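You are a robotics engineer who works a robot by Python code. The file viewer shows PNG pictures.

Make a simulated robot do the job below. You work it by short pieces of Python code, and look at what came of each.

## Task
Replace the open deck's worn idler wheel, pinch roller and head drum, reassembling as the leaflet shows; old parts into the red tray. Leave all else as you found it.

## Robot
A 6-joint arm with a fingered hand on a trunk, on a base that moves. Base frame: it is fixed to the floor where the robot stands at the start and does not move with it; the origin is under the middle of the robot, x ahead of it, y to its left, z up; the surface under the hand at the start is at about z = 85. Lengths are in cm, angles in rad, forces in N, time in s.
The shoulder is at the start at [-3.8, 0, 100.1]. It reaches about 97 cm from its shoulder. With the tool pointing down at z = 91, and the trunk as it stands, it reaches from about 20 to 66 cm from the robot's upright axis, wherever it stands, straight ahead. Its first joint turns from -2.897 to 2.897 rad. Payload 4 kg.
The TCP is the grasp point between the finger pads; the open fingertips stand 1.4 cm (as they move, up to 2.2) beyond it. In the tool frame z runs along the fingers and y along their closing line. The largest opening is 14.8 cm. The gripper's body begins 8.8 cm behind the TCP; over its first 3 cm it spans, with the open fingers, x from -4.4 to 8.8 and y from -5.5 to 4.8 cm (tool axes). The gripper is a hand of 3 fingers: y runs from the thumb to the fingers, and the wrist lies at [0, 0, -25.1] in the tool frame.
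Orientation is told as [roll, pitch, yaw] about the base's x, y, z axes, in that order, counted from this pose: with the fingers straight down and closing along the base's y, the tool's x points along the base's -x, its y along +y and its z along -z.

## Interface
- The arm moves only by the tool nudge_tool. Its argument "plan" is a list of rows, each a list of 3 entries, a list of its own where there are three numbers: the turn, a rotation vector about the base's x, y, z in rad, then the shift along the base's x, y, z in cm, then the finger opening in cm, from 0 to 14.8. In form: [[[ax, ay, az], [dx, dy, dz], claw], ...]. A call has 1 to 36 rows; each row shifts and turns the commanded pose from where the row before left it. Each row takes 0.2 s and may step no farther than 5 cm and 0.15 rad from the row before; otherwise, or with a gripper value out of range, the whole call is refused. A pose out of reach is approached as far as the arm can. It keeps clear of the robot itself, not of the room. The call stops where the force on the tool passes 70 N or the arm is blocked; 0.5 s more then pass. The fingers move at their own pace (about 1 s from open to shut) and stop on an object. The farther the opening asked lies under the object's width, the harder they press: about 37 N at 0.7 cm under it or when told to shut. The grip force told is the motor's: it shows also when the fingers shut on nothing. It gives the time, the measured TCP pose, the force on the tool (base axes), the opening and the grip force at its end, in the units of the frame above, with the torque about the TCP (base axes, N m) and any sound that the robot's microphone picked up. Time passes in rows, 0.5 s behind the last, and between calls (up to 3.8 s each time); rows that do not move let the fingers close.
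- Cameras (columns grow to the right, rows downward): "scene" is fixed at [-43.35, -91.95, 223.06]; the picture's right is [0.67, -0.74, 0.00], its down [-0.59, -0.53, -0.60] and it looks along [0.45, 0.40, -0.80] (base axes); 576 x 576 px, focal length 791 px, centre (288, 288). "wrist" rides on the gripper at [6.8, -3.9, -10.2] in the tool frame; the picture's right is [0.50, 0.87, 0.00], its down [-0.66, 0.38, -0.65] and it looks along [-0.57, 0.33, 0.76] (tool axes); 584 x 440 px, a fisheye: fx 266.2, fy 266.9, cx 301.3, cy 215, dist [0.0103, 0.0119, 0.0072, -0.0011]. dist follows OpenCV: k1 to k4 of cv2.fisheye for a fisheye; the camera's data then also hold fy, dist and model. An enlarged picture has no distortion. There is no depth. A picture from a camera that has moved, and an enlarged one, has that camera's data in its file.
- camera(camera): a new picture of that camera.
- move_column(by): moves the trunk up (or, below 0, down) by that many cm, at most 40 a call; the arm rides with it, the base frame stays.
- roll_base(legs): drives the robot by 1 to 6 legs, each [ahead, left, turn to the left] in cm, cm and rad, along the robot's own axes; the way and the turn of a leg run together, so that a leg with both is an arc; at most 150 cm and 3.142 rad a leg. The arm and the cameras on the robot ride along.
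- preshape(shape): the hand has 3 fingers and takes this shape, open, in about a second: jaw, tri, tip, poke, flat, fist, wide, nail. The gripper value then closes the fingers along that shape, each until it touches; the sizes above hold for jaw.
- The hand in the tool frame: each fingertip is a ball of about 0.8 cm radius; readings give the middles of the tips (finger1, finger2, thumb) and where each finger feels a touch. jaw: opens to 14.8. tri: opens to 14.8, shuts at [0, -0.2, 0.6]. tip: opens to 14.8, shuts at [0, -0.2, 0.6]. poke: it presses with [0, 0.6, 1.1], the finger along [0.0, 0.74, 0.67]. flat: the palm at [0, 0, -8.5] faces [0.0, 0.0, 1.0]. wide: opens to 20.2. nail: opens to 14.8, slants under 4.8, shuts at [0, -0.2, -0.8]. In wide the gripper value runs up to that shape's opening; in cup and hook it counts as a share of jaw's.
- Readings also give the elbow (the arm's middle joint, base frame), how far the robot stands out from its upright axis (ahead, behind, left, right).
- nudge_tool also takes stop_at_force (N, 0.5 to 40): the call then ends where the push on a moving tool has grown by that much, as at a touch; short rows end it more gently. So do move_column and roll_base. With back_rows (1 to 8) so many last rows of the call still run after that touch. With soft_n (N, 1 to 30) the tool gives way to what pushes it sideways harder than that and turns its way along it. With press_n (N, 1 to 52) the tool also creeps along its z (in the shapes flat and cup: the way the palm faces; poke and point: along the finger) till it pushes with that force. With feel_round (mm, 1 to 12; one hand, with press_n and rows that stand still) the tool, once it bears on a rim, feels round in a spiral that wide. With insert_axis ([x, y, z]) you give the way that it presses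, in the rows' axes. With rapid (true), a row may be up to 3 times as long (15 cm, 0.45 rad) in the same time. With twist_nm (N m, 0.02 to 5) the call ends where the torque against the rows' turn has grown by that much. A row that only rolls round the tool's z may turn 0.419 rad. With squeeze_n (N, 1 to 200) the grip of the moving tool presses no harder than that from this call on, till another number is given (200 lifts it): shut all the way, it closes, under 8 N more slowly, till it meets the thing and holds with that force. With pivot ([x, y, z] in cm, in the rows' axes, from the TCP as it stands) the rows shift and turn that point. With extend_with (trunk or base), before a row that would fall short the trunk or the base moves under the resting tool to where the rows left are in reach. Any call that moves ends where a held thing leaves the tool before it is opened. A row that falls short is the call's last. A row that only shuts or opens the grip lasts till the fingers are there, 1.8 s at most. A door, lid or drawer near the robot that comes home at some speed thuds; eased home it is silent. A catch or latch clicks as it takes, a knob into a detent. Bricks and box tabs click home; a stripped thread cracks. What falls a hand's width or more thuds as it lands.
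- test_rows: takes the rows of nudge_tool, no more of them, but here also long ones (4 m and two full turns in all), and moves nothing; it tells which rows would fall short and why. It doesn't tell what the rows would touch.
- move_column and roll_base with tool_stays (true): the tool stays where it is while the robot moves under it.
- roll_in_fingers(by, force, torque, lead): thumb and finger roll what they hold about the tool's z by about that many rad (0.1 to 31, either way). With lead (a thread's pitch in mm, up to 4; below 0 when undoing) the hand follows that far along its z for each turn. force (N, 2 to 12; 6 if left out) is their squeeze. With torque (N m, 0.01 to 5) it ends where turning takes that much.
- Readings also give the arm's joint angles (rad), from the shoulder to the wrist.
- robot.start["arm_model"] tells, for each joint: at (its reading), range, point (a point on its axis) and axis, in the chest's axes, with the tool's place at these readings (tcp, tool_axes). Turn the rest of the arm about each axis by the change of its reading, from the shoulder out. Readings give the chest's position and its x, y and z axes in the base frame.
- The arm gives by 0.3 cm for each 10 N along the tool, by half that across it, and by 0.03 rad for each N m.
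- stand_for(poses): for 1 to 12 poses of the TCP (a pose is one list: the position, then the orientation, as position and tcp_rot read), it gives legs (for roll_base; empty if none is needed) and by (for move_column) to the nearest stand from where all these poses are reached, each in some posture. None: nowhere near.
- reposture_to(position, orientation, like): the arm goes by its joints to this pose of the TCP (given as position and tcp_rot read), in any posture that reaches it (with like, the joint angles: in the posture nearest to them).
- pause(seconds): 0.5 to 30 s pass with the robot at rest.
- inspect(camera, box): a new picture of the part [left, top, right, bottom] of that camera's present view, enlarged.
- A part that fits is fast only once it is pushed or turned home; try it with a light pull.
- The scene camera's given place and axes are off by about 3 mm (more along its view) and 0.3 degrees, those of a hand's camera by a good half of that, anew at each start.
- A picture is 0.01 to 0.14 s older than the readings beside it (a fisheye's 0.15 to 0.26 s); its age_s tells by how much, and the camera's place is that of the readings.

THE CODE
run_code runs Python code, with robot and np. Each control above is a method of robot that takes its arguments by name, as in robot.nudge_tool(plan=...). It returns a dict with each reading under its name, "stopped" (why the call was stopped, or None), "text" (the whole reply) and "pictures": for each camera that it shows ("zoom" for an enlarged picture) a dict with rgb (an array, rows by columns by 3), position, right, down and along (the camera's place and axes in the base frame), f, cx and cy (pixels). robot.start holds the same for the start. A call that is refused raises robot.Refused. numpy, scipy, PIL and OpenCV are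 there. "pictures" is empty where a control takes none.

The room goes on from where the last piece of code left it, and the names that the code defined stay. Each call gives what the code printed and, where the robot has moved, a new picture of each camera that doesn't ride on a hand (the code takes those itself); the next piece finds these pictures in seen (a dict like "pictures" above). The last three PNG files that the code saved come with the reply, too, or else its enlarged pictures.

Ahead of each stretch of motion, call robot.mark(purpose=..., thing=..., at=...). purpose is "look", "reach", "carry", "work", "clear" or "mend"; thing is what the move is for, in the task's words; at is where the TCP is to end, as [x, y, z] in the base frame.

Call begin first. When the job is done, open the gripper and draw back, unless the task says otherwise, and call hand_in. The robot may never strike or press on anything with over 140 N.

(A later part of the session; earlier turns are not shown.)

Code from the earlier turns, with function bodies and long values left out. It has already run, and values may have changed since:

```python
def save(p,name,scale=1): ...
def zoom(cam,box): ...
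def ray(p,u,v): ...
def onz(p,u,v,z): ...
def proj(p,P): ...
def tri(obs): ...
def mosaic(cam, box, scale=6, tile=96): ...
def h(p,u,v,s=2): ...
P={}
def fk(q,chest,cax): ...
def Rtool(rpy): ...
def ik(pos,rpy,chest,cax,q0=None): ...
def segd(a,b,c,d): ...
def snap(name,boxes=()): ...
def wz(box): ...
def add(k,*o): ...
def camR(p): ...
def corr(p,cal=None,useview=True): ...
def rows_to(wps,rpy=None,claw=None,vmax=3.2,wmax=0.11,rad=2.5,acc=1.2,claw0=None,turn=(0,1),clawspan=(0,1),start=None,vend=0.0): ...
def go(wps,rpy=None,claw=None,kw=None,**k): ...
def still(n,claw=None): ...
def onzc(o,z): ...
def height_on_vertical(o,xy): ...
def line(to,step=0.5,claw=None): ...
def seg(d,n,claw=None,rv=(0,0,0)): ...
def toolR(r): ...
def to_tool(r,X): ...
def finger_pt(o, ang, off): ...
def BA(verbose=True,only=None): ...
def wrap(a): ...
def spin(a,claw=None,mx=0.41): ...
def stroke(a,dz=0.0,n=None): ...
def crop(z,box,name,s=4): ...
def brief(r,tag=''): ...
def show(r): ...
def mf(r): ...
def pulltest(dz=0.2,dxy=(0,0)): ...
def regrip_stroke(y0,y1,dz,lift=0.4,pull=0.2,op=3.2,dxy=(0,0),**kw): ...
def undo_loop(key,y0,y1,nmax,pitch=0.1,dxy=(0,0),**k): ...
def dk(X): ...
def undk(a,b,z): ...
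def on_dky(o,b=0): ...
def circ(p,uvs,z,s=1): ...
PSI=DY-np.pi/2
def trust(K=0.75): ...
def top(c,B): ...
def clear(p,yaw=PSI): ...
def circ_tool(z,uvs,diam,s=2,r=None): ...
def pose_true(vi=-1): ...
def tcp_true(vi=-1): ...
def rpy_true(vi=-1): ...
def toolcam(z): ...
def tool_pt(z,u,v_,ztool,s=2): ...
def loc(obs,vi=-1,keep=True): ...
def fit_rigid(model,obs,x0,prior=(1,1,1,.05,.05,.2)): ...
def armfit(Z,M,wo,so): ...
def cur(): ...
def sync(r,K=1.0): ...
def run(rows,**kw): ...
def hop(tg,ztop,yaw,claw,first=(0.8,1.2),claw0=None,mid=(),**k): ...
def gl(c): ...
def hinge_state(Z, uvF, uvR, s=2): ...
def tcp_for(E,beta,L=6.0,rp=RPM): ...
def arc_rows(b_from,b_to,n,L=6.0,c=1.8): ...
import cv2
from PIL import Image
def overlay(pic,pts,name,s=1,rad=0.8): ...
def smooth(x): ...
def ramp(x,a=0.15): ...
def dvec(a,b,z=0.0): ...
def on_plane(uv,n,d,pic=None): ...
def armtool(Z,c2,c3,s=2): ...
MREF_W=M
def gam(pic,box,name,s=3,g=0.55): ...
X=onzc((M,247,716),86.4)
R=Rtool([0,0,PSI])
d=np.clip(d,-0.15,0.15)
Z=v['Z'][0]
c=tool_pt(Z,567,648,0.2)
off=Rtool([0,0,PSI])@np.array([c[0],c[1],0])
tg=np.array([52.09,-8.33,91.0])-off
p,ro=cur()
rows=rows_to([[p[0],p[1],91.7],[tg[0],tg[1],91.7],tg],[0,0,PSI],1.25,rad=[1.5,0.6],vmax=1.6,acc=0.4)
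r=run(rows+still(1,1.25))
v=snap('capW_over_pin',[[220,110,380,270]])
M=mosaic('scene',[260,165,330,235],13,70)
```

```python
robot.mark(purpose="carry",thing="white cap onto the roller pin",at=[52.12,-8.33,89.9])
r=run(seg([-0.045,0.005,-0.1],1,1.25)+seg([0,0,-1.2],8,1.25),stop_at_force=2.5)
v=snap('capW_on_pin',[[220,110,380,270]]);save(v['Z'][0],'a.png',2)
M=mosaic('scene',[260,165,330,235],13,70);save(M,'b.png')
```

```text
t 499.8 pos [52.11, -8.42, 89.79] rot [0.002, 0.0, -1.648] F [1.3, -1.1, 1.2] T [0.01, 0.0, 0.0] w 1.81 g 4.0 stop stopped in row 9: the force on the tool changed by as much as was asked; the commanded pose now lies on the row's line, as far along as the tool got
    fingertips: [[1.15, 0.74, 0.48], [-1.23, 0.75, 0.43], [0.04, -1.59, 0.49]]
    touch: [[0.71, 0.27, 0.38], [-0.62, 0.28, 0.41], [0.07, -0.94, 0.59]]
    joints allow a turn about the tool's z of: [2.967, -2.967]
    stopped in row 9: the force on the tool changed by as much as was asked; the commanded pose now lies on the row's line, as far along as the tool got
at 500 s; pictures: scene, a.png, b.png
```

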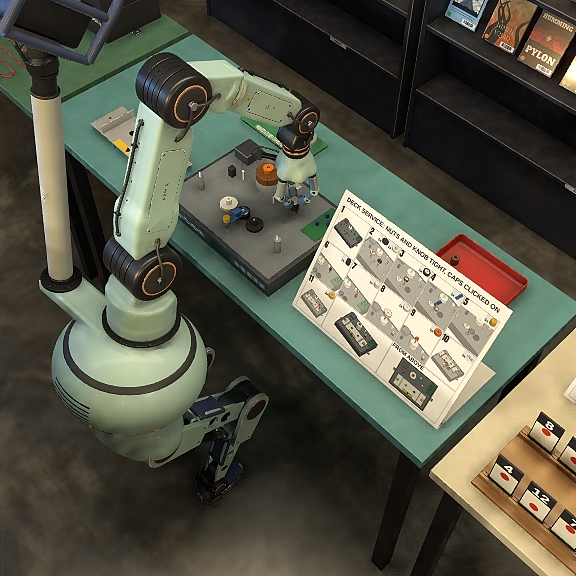

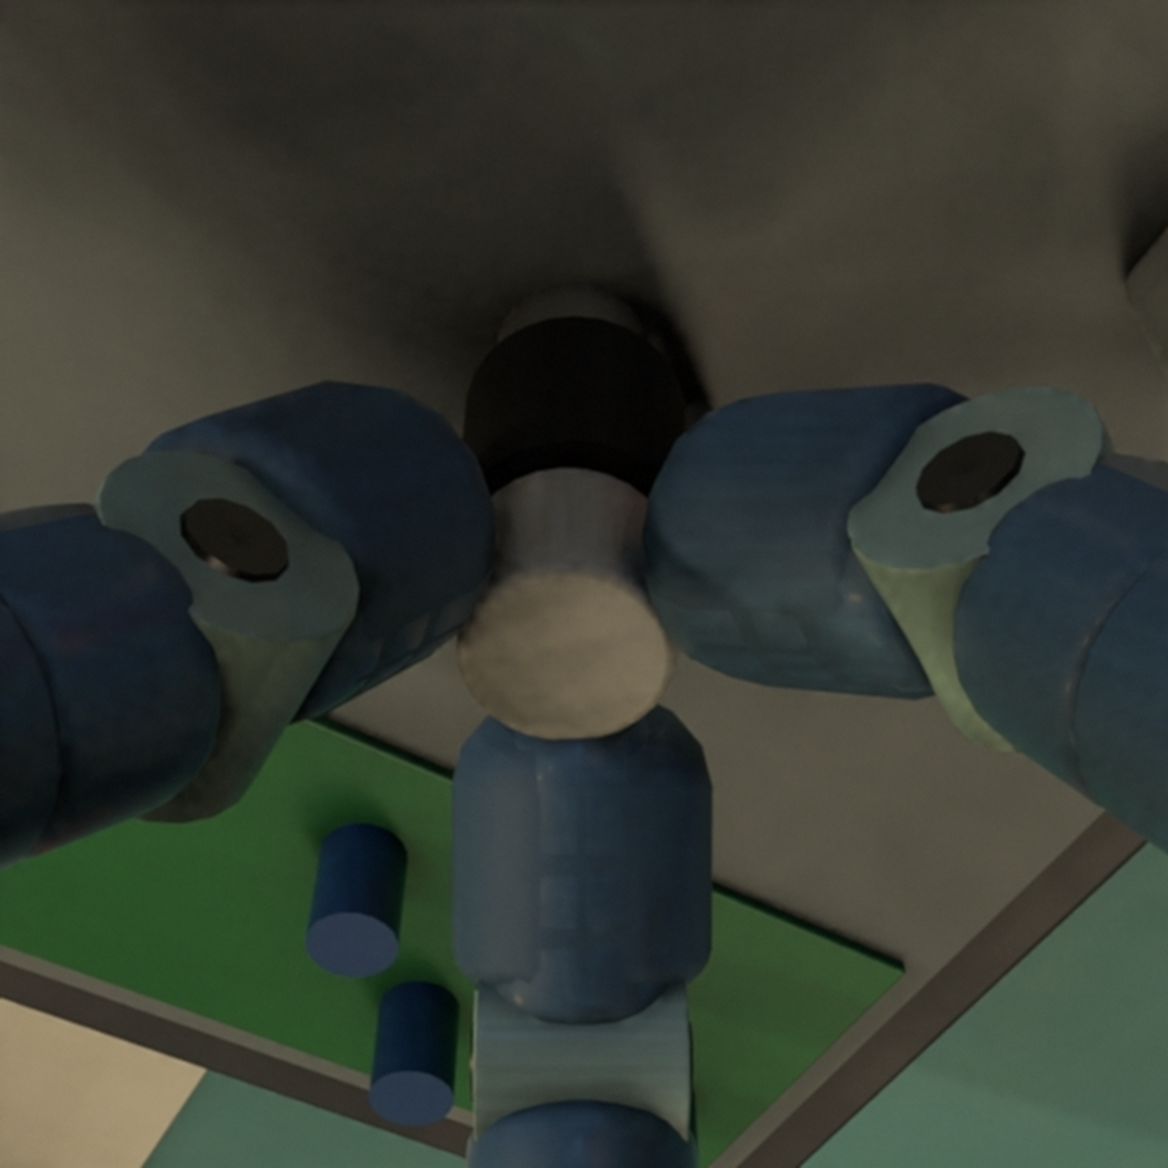

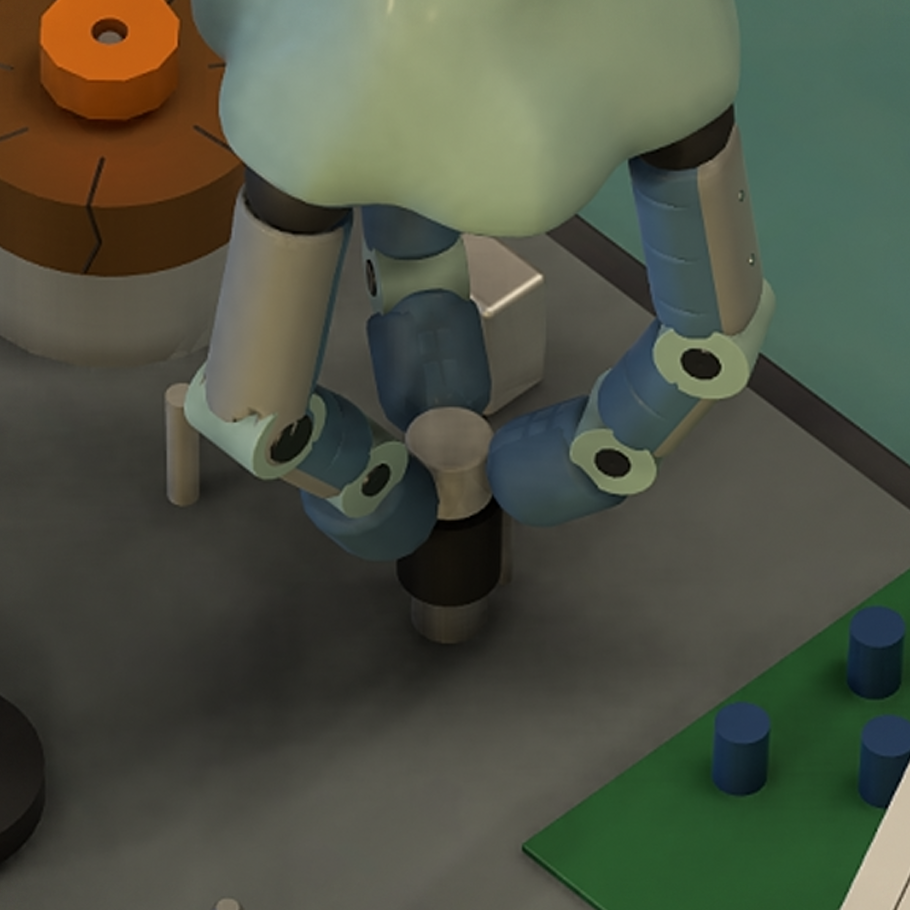

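```python
robot.mark(purpose="work",thing="white cap pressed on",at=[52.11,-8.36,90.9])
r=run(still(3,2.5))
if not r.get('touch'):
    r=run(seg([0,0.03,0.8],1,2.5)+seg([0,0.02,1.05],1,2.5)+still(2,0),squeeze_n=15)
    r=run(seg([0,0,-1.2],10,0),stop_at_force=15)
    print(r['text'])
    v=snap('capW_pressed',[[220,110,380,270]]);save(v['Z'][0],'a.png',2)
    M=mosaic('scene',[260,165,330,235],13,70);save(M,'b.png')
```

```text
t 501.0 pos [52.1, -8.42, 89.76] rot [0.002, 0.0, -1.648] F [0.5, 0.7, -0.3] T [0.0, -0.02, 0.01] w 2.56 g 0.1 stop None
    mean force: [0.19, 0.15, 0.69]
    fingertips: [[1.78, 1.06, 0.68], [-1.65, 0.97, 0.53], [0.04, -2.0, 0.56]]
    joints allow a turn about the tool's z of: [2.967, -2.967]
    heard: snap
t 503.4 pos [52.08, -8.18, 91.62] rot [0.002, 0.0, -1.648] F [0.8, -0.1, 0.2] T [0.0, -0.02, 0.07] w 0.0 g 14.7 stop None
    mean force: [-0.19, -0.27, -0.08]
    fingertips: [[0.64, 0.31, 0.6], [-0.47, 0.34, 0.64], [0.0, -0.69, 0.55]]
    joints allow a turn about the tool's z of: [2.967, -2.967]
t 506.1 pos [52.07, -8.37, 91.27] rot [0.004, 0.0, -1.648] F [0.9, 0.3, 2.0] T [-0.01, 0.02, 0.0] w 0.0 g 14.8 stop stopped in row 10: the force on the tool changed by as much as was asked; the commanded pose now lies on the row's line, as far along as the tool got
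    fingertips: [[0.64, 0.31, 0.6], [-0.47, 0.34, 0.64], [0.0, -0.69, 0.55]]
    joints allow a turn about the tool's z of: [2.967, -2.967]
    stopped in row 10: the force on the tool changed by as much as was asked; the commanded pose now lies on the row's line, as far along as the tool got
t: 506.1
position: [52.07, -8.37, 91.27]
tcp_rot: [0.004, 0.0, -1.648]
ft_force: [0.9, 0.3, 2.0]
ft_torque: [-0.01, 0.02, 0.0]
grip_width: 0.0
grasp_force: 14.8
shape: wide
fingertips: [[0.64, 0.31, 0.6], [-0.47, 0.34, 0.64], [0.0, -0.69, 0.55]]
joint angles: [0.112, 0.037, 0.0, 2.039, 0.028, 0.867, -0.052]
elbow: [23.57, -4.59, 135.81]
joints allow a turn about the tool's z of: [2.967, -2.967]
trunk travel left (down, up): [-15.0, 16.7]
robot x, y, heading: [14.72, -3.97, -0.006]
stands out: [42.3, 31.6, 34.5, 26.0]
chest position: [8.16, -4.06, 100.67]
chest axes: [[0.9806, -0.0026, -0.196], [0.0026, 1.0, 0.0], [0.196, -0.0005, 0.9806]]
stopped in row 10: the force on the tool changed by as much as was asked; the commanded pose now lies on the row's line, as far along as the tool got
at 506 s; pictures: scene, a.png, b.png
```

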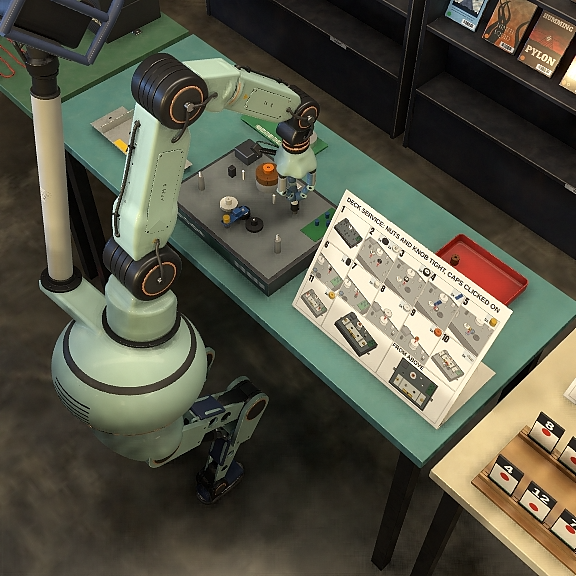

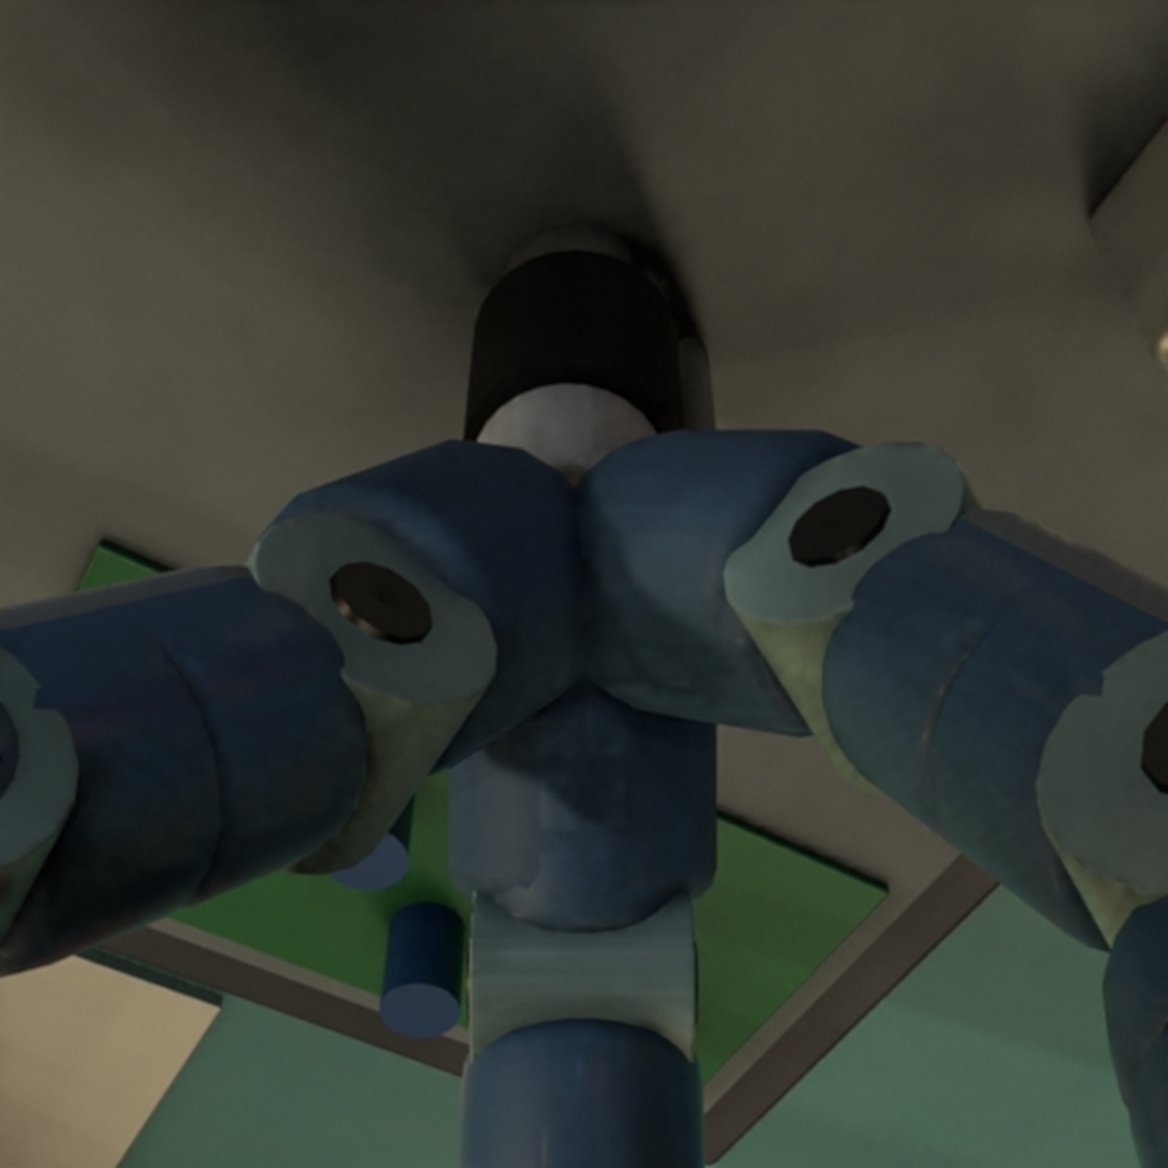

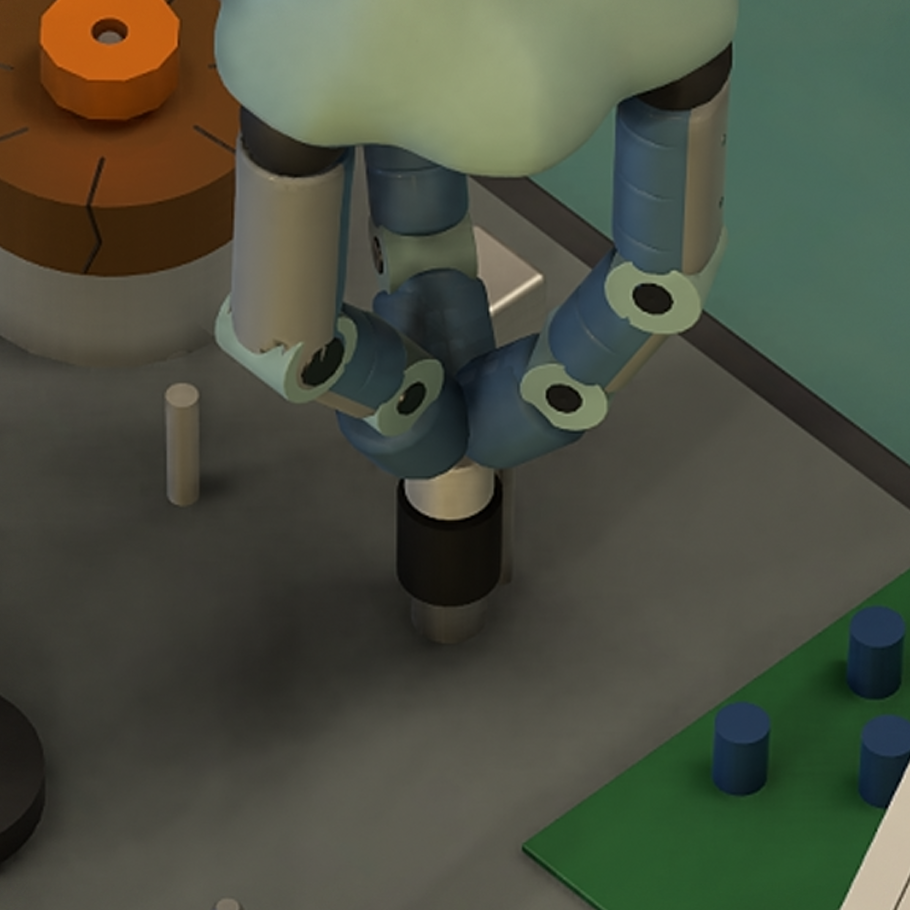

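```python
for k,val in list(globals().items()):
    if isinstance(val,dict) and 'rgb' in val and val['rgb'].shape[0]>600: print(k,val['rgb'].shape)
g=M['rgb'].astype(float).sum(2)[:,444:458].mean(1);d=np.diff(g[505:535]);print('cap bottom edge',505+np.argmin(d)+0.5,np.round(d))
robot.mark(purpose="work",thing="white cap, light pull check",at=[52.1,-8.36,90.0])
p,ro=cur()
r=run(seg([0,0,0.3],1,1.2)+seg([0,0,0.0],2,2.5)+seg([0.03,0,-0.9],1,2.5)+seg([0,0,89.8-p[2]+0.6],2,2.5)+still(1,1.9)+still(3,1.35),squeeze_n=1.8)
M0=mosaic('scene',[260,165,330,235],13,70)
r=run(seg([0,0,0.24],2,1.35)+still(3,1.35))
M1=mosaic('scene',[260,165,330,235],13,70)
for Mx in (M0,M1):
    g=Mx['rgb'].astype(float).sum(2)[:,444:458].mean(1);d=np.diff(g[500:535]);print('cap bottom edge',500+np.argmin(d)+0.5)
Image.fromarray(cv2.resize(np.hstack([M0['rgb'][370:660,340:560],M1['rgb'][370:660,340:560]]),None,fx=2.5,fy=2.5,interpolation=cv2.INTER_CUBIC)).save('a.png')
```

```text
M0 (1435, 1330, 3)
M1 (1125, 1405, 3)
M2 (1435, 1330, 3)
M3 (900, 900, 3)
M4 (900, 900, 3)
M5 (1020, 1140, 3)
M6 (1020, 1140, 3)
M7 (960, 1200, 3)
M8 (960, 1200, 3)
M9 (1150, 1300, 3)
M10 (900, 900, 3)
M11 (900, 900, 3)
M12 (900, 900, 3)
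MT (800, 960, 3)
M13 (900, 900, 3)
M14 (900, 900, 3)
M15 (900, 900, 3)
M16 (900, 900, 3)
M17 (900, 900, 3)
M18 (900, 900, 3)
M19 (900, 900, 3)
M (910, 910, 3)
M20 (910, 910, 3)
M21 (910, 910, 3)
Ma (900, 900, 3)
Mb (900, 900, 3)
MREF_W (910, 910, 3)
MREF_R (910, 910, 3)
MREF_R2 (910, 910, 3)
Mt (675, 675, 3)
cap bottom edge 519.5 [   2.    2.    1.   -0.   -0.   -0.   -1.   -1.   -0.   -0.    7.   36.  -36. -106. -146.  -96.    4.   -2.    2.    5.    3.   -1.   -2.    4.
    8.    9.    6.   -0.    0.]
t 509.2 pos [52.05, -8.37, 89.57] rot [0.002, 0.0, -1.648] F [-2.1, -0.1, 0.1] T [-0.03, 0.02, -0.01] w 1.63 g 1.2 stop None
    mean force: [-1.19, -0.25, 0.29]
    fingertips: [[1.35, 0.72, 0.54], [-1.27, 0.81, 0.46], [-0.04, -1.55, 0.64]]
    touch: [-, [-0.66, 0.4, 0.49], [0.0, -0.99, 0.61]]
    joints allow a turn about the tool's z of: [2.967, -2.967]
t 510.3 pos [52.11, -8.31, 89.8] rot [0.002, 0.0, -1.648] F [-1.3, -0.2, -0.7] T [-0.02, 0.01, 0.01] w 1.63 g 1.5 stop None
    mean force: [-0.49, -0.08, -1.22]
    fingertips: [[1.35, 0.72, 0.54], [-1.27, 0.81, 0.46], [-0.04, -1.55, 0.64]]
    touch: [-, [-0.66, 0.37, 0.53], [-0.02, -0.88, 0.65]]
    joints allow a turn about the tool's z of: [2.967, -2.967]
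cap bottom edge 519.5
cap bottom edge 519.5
at 510 s; pictures: scene, a.png
```

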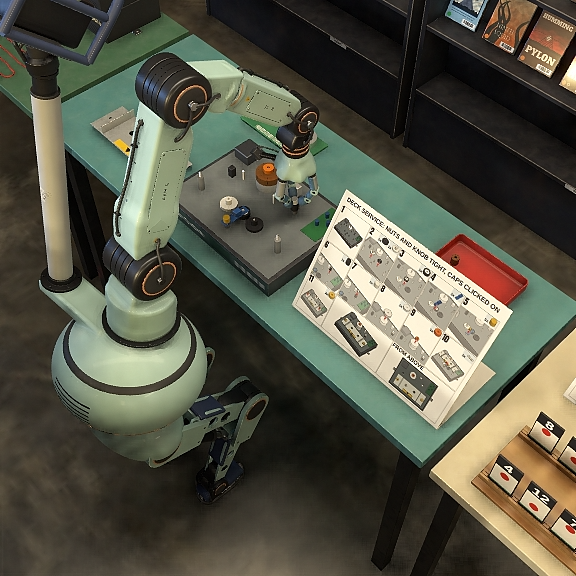

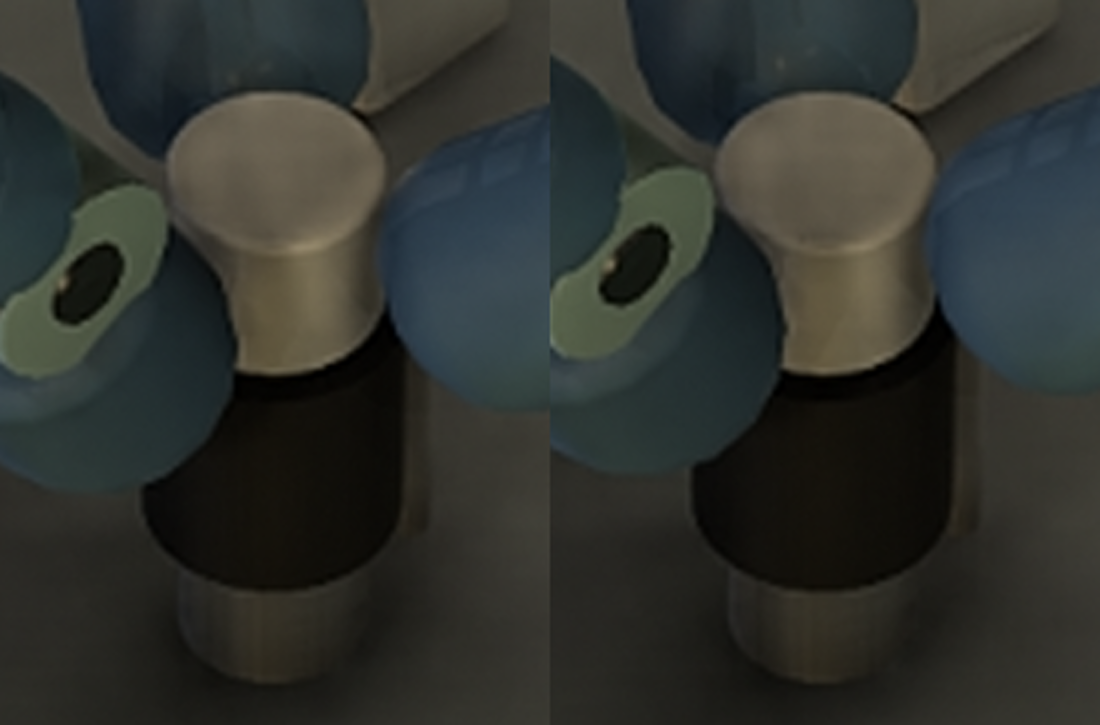

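```python
for nm,Mx in (('ref',MREF_W),('now',M1)):
    g=Mx['rgb'].astype(float).sum(2)[:,444:458].mean(1);d=np.diff(g[500:535]);j=np.argmin(d);w=np.clip(-d[j-3:j+4],0,None)
    print(nm,'cap bottom edge',500+0.5+(w*np.arange(j-3,j+4)).sum()/w.sum())
    d=np.diff(g[590:620]);j=np.argmax(d);w=np.clip(d[j-3:j+4],0,None);print('   roller bottom',590.5+(w*np.arange(j-3,j+4)).sum()/w.sum())
Image.fromarray(cv2.resize(np.hstack([MREF_W['rgb'][370:660,340:560],M1['rgb'][370:660,340:560]]),None,fx=2.5,fy=2.5,interpolation=cv2.INTER_CUBIC)).save('a.png')
Mk=mosaic('scene',[230,135,305,210],12,75);save(Mk,'b.png')
# leaflet steps 8, 9
ML=mosaic('scene',[360,300,445,375],12,75);save(ML,'c.png')
```

```text
ref cap bottom edge 523.7823920265781
   roller bottom 607.937984496124
now cap bottom edge 519.2776634071024
   roller bottom 606.1080729166666
at 510 s; pictures: a.png, b.png, c.png
```

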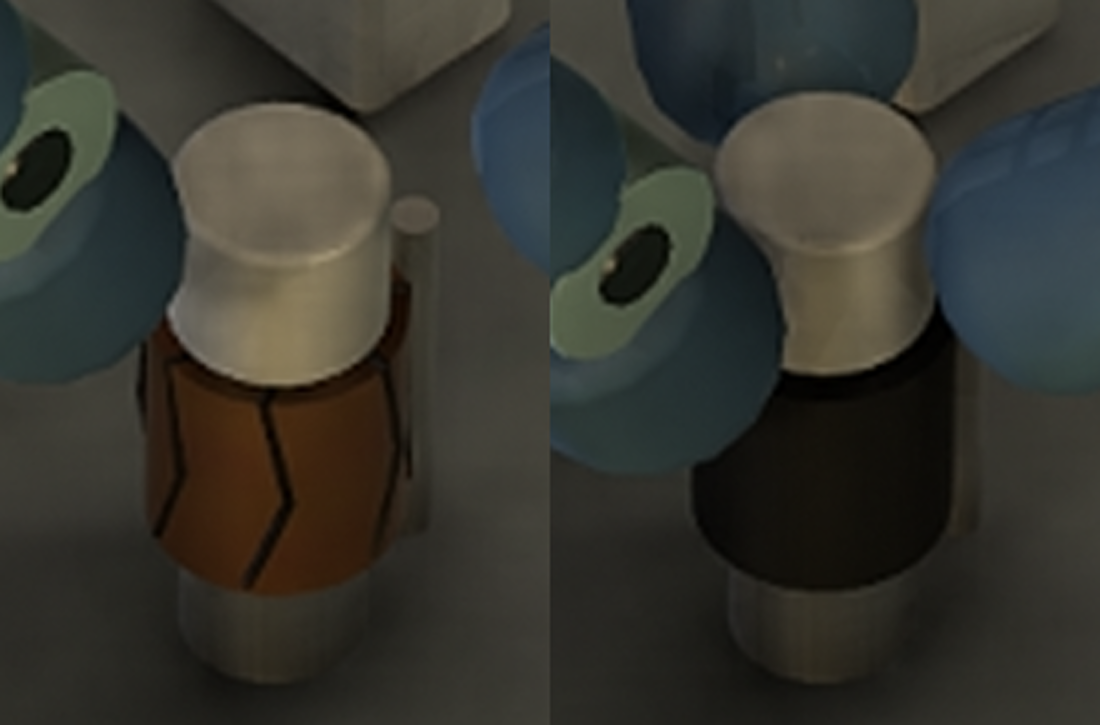

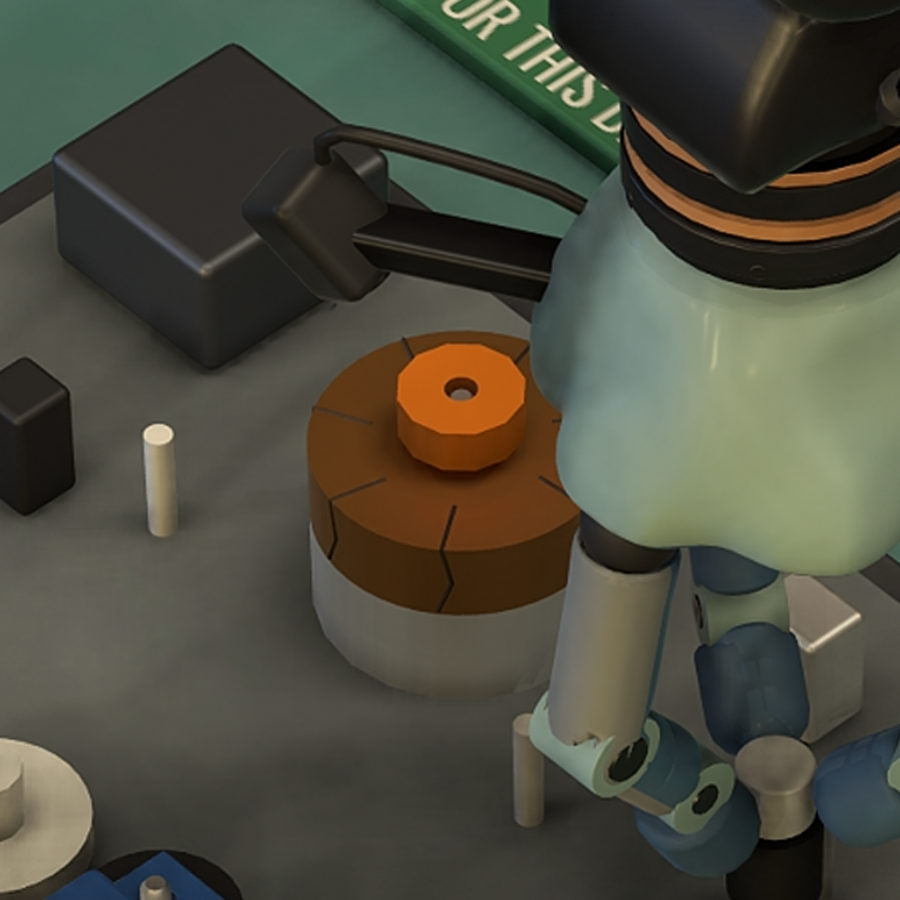

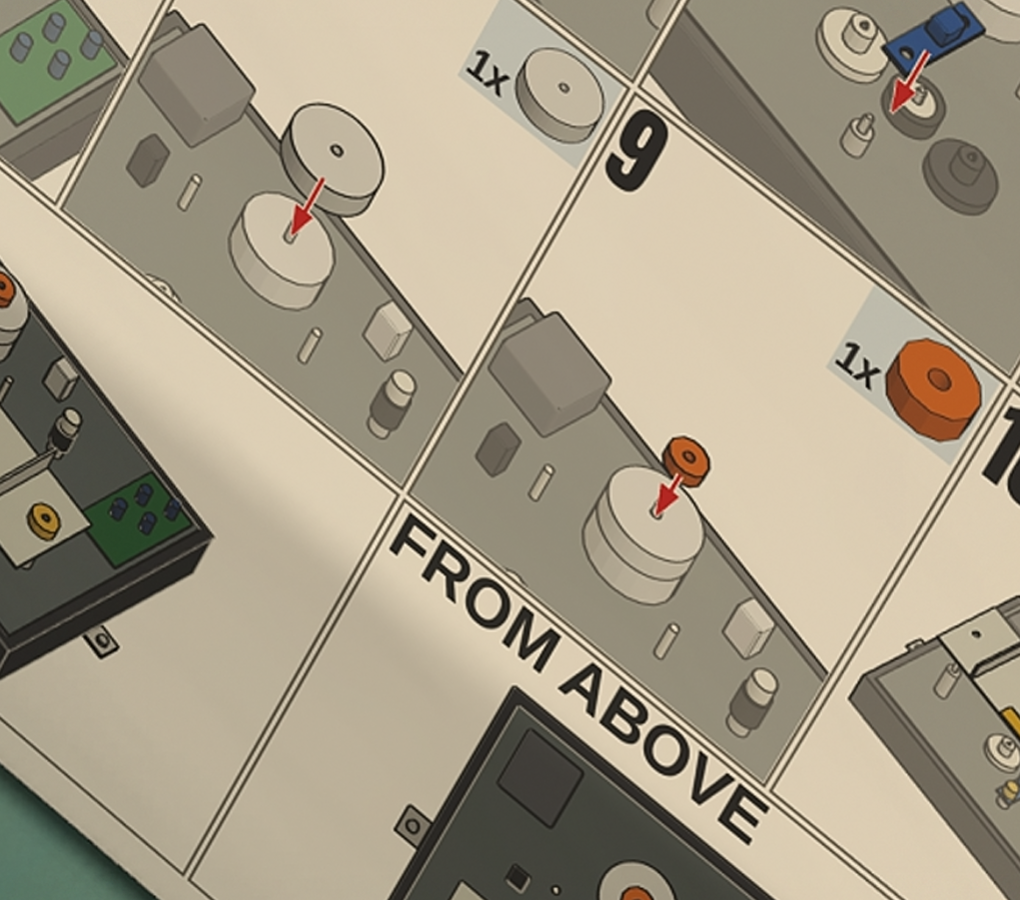

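```python
Mn=mosaic('scene',[200,165,290,255],10,90)
tiles=[]
names=['M3','M4','M10','M11','M12','M13','M14','M15','M16','M17','M18','M19','Ma','Mb','Mn']
for k in names:
    Mx=globals()[k];u,v_=proj(corr(Mx),P['capY']);u=int(u);v_=int(v_)
    if 60<u<840 and 60<v_<800:
        t=cv2.resize(np.ascontiguousarray(Mx['rgb'][v_-50:v_+90,u-55:u+55]),None,fx=2,fy=2,interpolation=cv2.INTER_CUBIC)
    else: t=np.zeros((280,220,3),np.uint8)
    cv2.putText(t,k,(5,20),0,0.7,(255,255,255),2);tiles.append(t);print(k,u,v_,end='; ')
Image.fromarray(np.vstack([np.hstack(tiles[i:i+5]) for i in range(0,15,5)])).save('a.png')
```

```text
M3 -85 270; M4 964 970; M10 264 520; M11 264 520; M12 264 520; M13 -35 1320; M14 264 520; M15 264 520; M16 264 520; M17 264 520; M18 264 520; M19 246 585; Ma 396 405; Mb 396 405; Mn 264 520;
at 510 s; pictures: a.png
```

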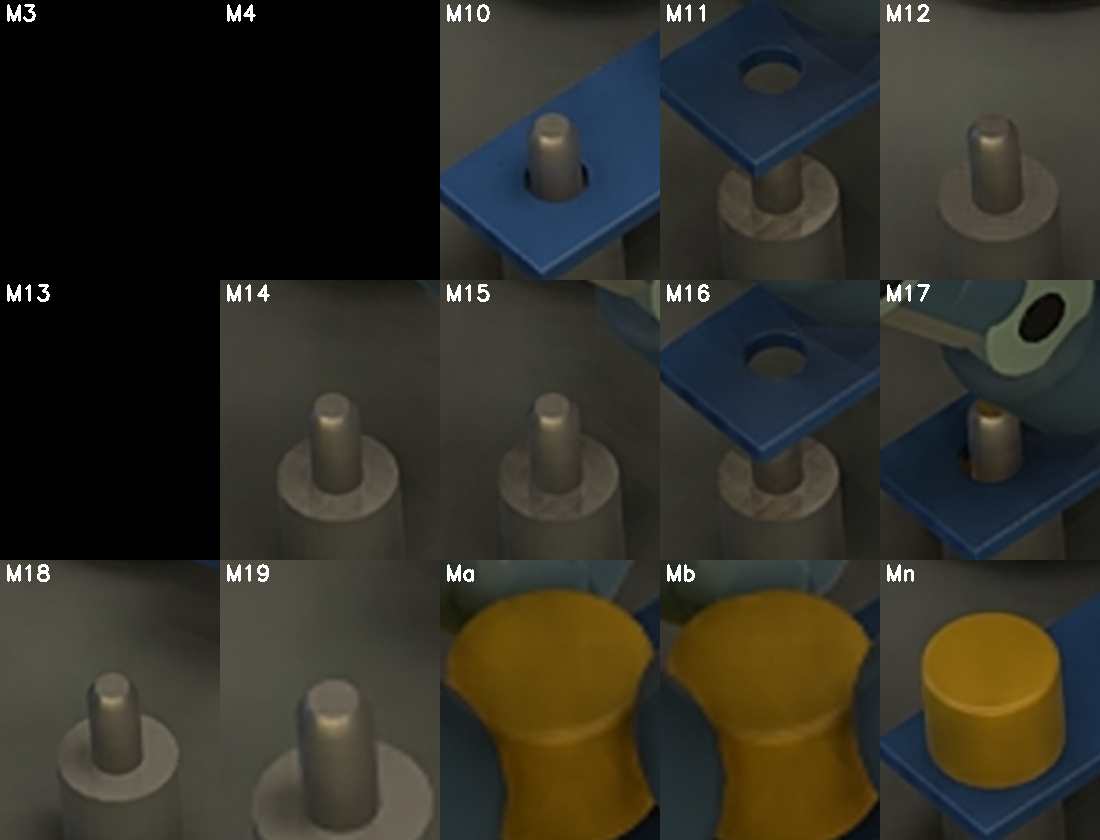

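```python
tiles=[]
def crop_at(Mx,X,half=1.3,out=330):
    q=corr(Mx);u,v_=proj(q,X);s=q['f']/np.dot(X-q['position'],q['along'])
    k=out/(2*half*s)
    A=np.array([[k,0,out/2-k*u],[0,k,out*0.4-k*v_]])
    return cv2.warpAffine(np.ascontiguousarray(Mx['rgb']),A,(out,out),flags=cv2.INTER_CUBIC)
for k in ['M2','M5','M6','M7','M8','M9','MT','Mn']:
    t=crop_at(globals()[k],P['capY'],1.5,280);cv2.putText(t,k,(5,20),0,0.7,(255,255,255),2);tiles.append(t)
Image.fromarray(np.vstack([np.hstack(tiles[i:i+4]) for i in range(0,8,4)])).save('a.png')
tiles=[]
for k in ['M2','M9','M10','M14','M17','MREF_W','M20','M1']:
    t=crop_at(globals()[k],P['capW'],1.5,280);cv2.putText(t,k,(5,20),0,0.7,(255,255,255),2);tiles.append(t)
Image.fromarray(np.vstack([np.hstack(tiles[i:i+4]) for i in range(0,8,4)])).save('b.png')
```

```text
at 510 s; pictures: a.png, b.png
```

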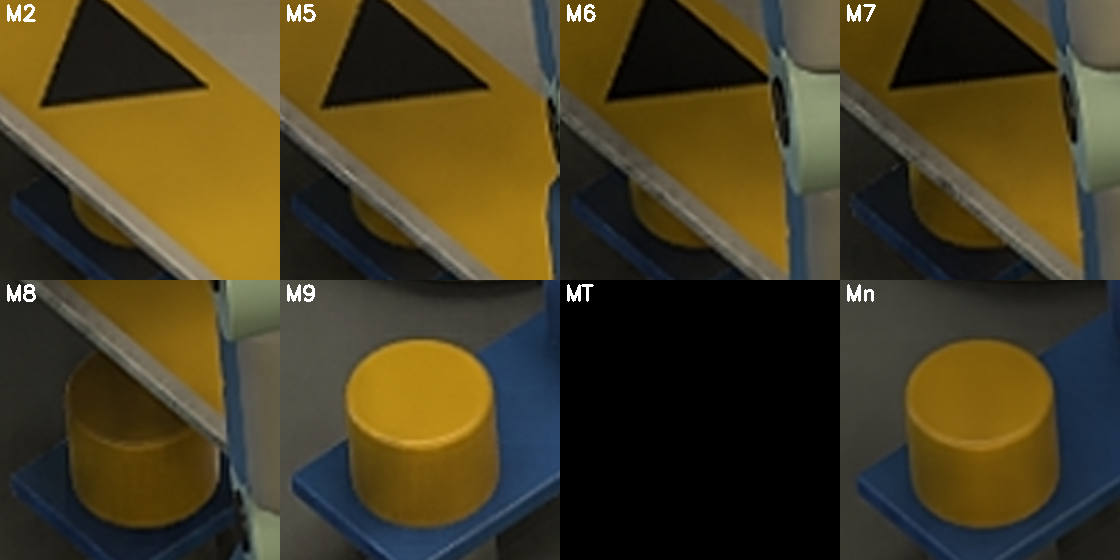

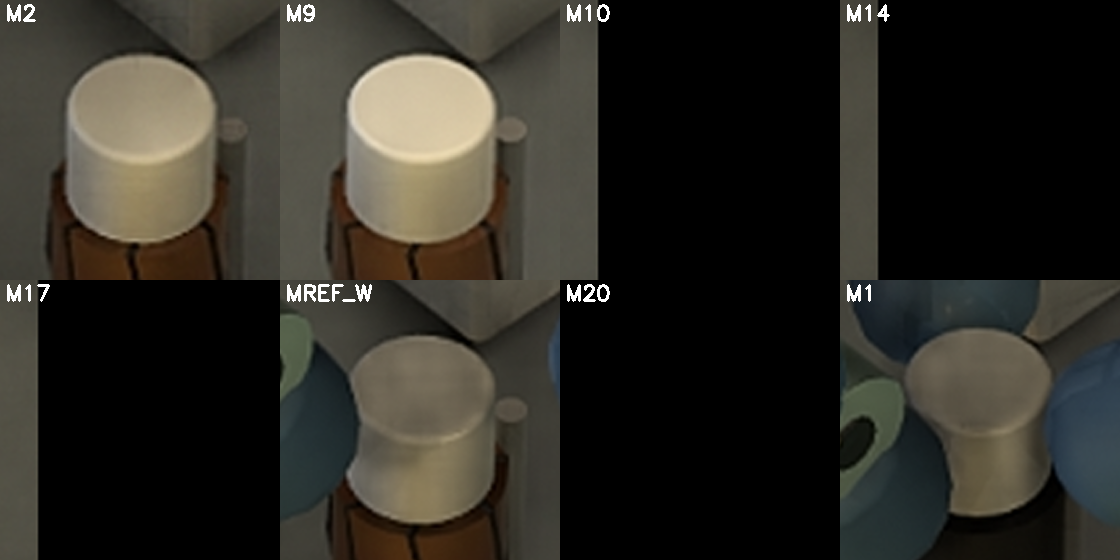

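```python
import linecache
ks=sorted([k for k in linecache.cache if k.startswith('code')],key=lambda s:int(s[4:]))
robot.mark(purpose="mend",thing="white cap: took too high, lift it clear",at=[52.08,-8.36,90.8])
r=run(seg([-0.03,-0.01,-0.25],2,1.35)+still(1,1.0)+still(3,0.7),squeeze_n=18)
r=run(seg([0,0,0.6],6,0.7)+still(1,0.7))
print(r.get('heard'))
v=snap('capW_repull',[[220,110,380,270]]);save(v['Z'][0],'a.png',2)
M=mosaic('scene',[260,165,330,235],13,70);save(M,'b.png')
```

```text
t 512.1 pos [52.11, -8.34, 89.56] rot [0.002, -0.001, -1.648] F [-1.5, -0.6, -1.1] T [-0.01, 0.01, 0.03] w 1.54 g 16.8 stop None
    mean force: [-1.0, -0.73, -0.26]
    fingertips: [[0.97, 0.56, 0.42], [-1.1, 0.66, 0.47], [0.05, -1.44, 0.53]]
    touch: [[0.63, 0.44, 0.27], [-0.67, 0.49, 0.41], [0.03, -0.91, 0.54]]
    joints allow a turn about the tool's z of: [2.967, -2.967]
t 513.8 pos [52.18, -8.22, 90.17] rot [0.004, 0.0, -1.648] F [-1.2, -0.8, -0.5] T [0.01, 0.0, -0.02] w 1.52 g 18.1 stop None
    fingertips: [[0.97, 0.56, 0.42], [-1.07, 0.49, 0.42], [0.05, -1.44, 0.53]]
    touch: [[0.58, 0.38, 0.29], [-0.73, 0.37, 0.36], [0.12, -0.85, 0.4]]
    joints allow a turn about the tool's z of: [2.967, -2.967]
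    heard: pop
pop
at 514 s; pictures: scene, a.png, b.png
```

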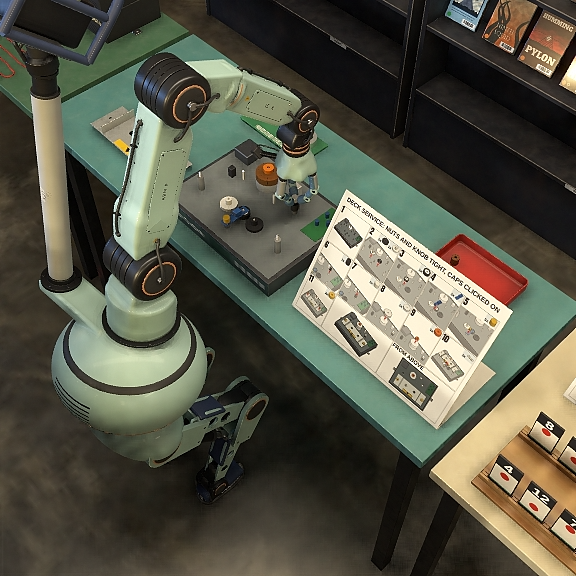

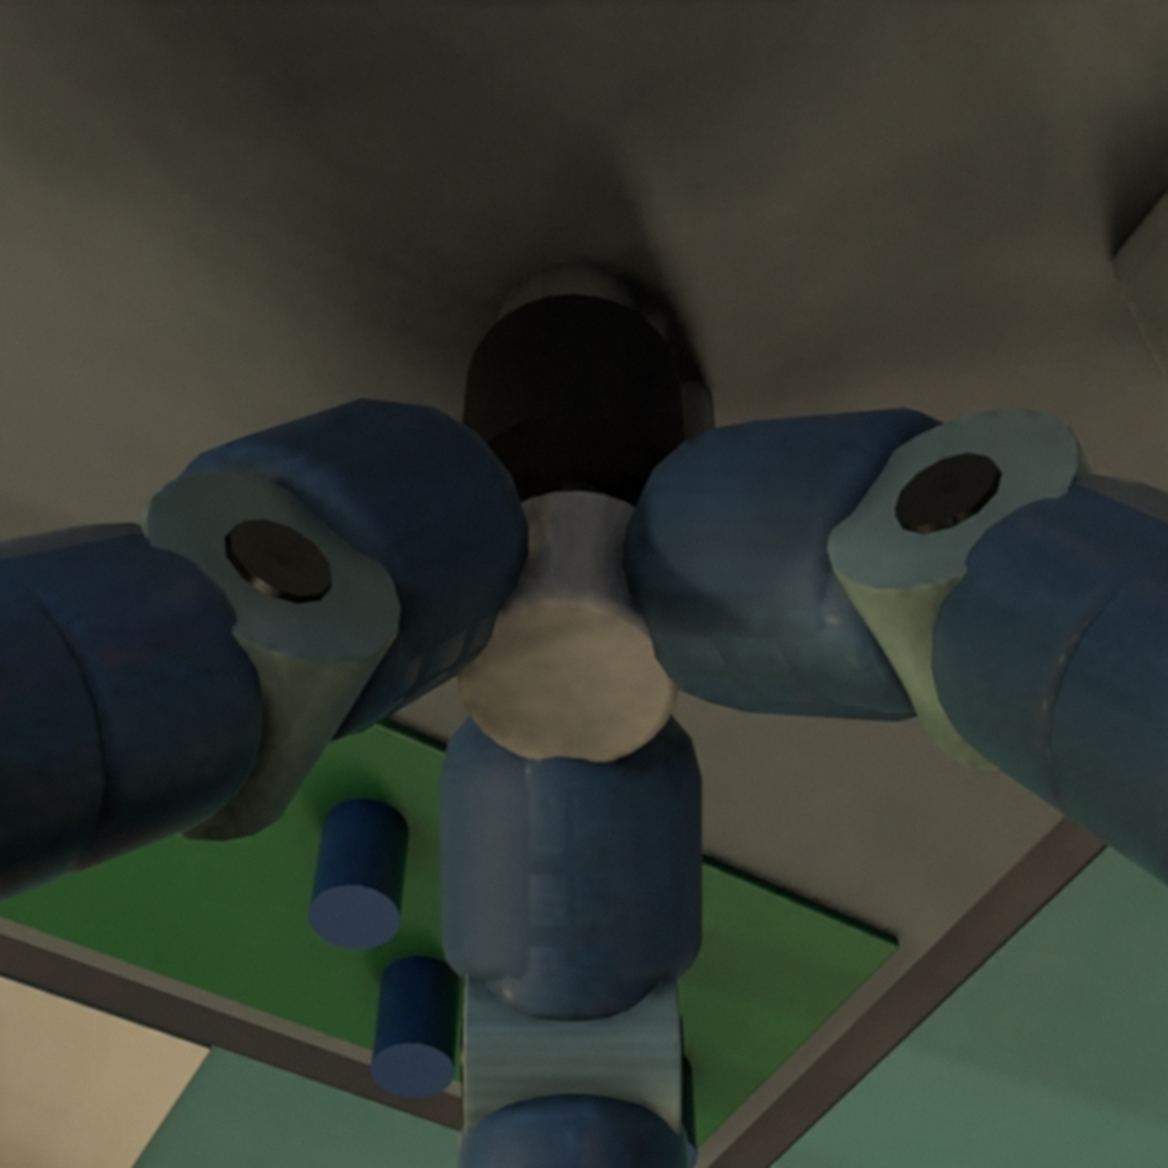

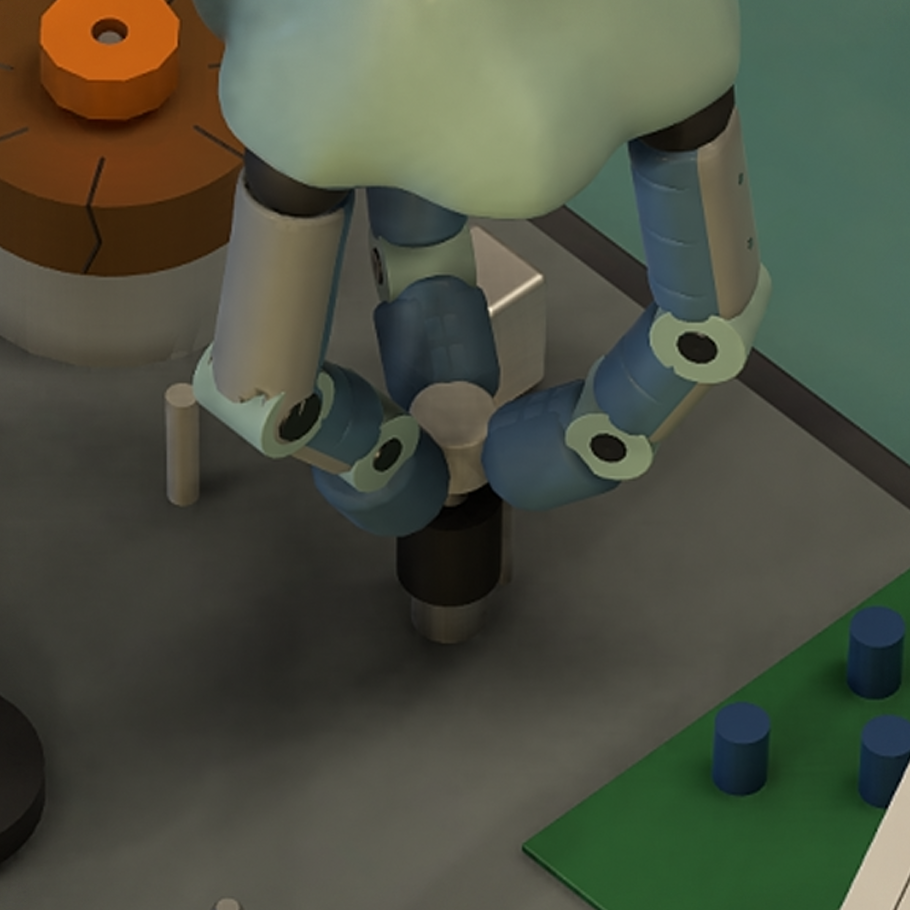

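```python
r=run(still(3,1.2)+seg([-0.02,-0.02,0.35],2,1.2)+still(1,1.2),squeeze_n=4)
v=snap('capW_clear',[[220,110,380,270]])
M=mosaic('scene',[260,165,330,235],13,70)
gam(v['Z'][0],[190,120,390,400],'a.png',4)
gam(M,[370,320,540,660],'b.png',3)
```

```text
t 515.3 pos [52.2, -8.4, 90.6] rot [0.002, 0.0, -1.648] F [0.1, -0.3, -0.1] T [0.02, 0.01, -0.02] w 1.55 g 2.8 stop None
    fingertips: [[1.22, 0.74, 0.57], [-1.18, 0.8, 0.49], [0.0, -1.49, 0.65]]
    touch: [[0.82, 0.39, 0.42], [-0.62, 0.42, 0.46], [0.05, -0.82, 0.55]]
    joints allow a turn about the tool's z of: [2.967, -2.967]
at 515 s; pictures: scene, a.png, b.png
```

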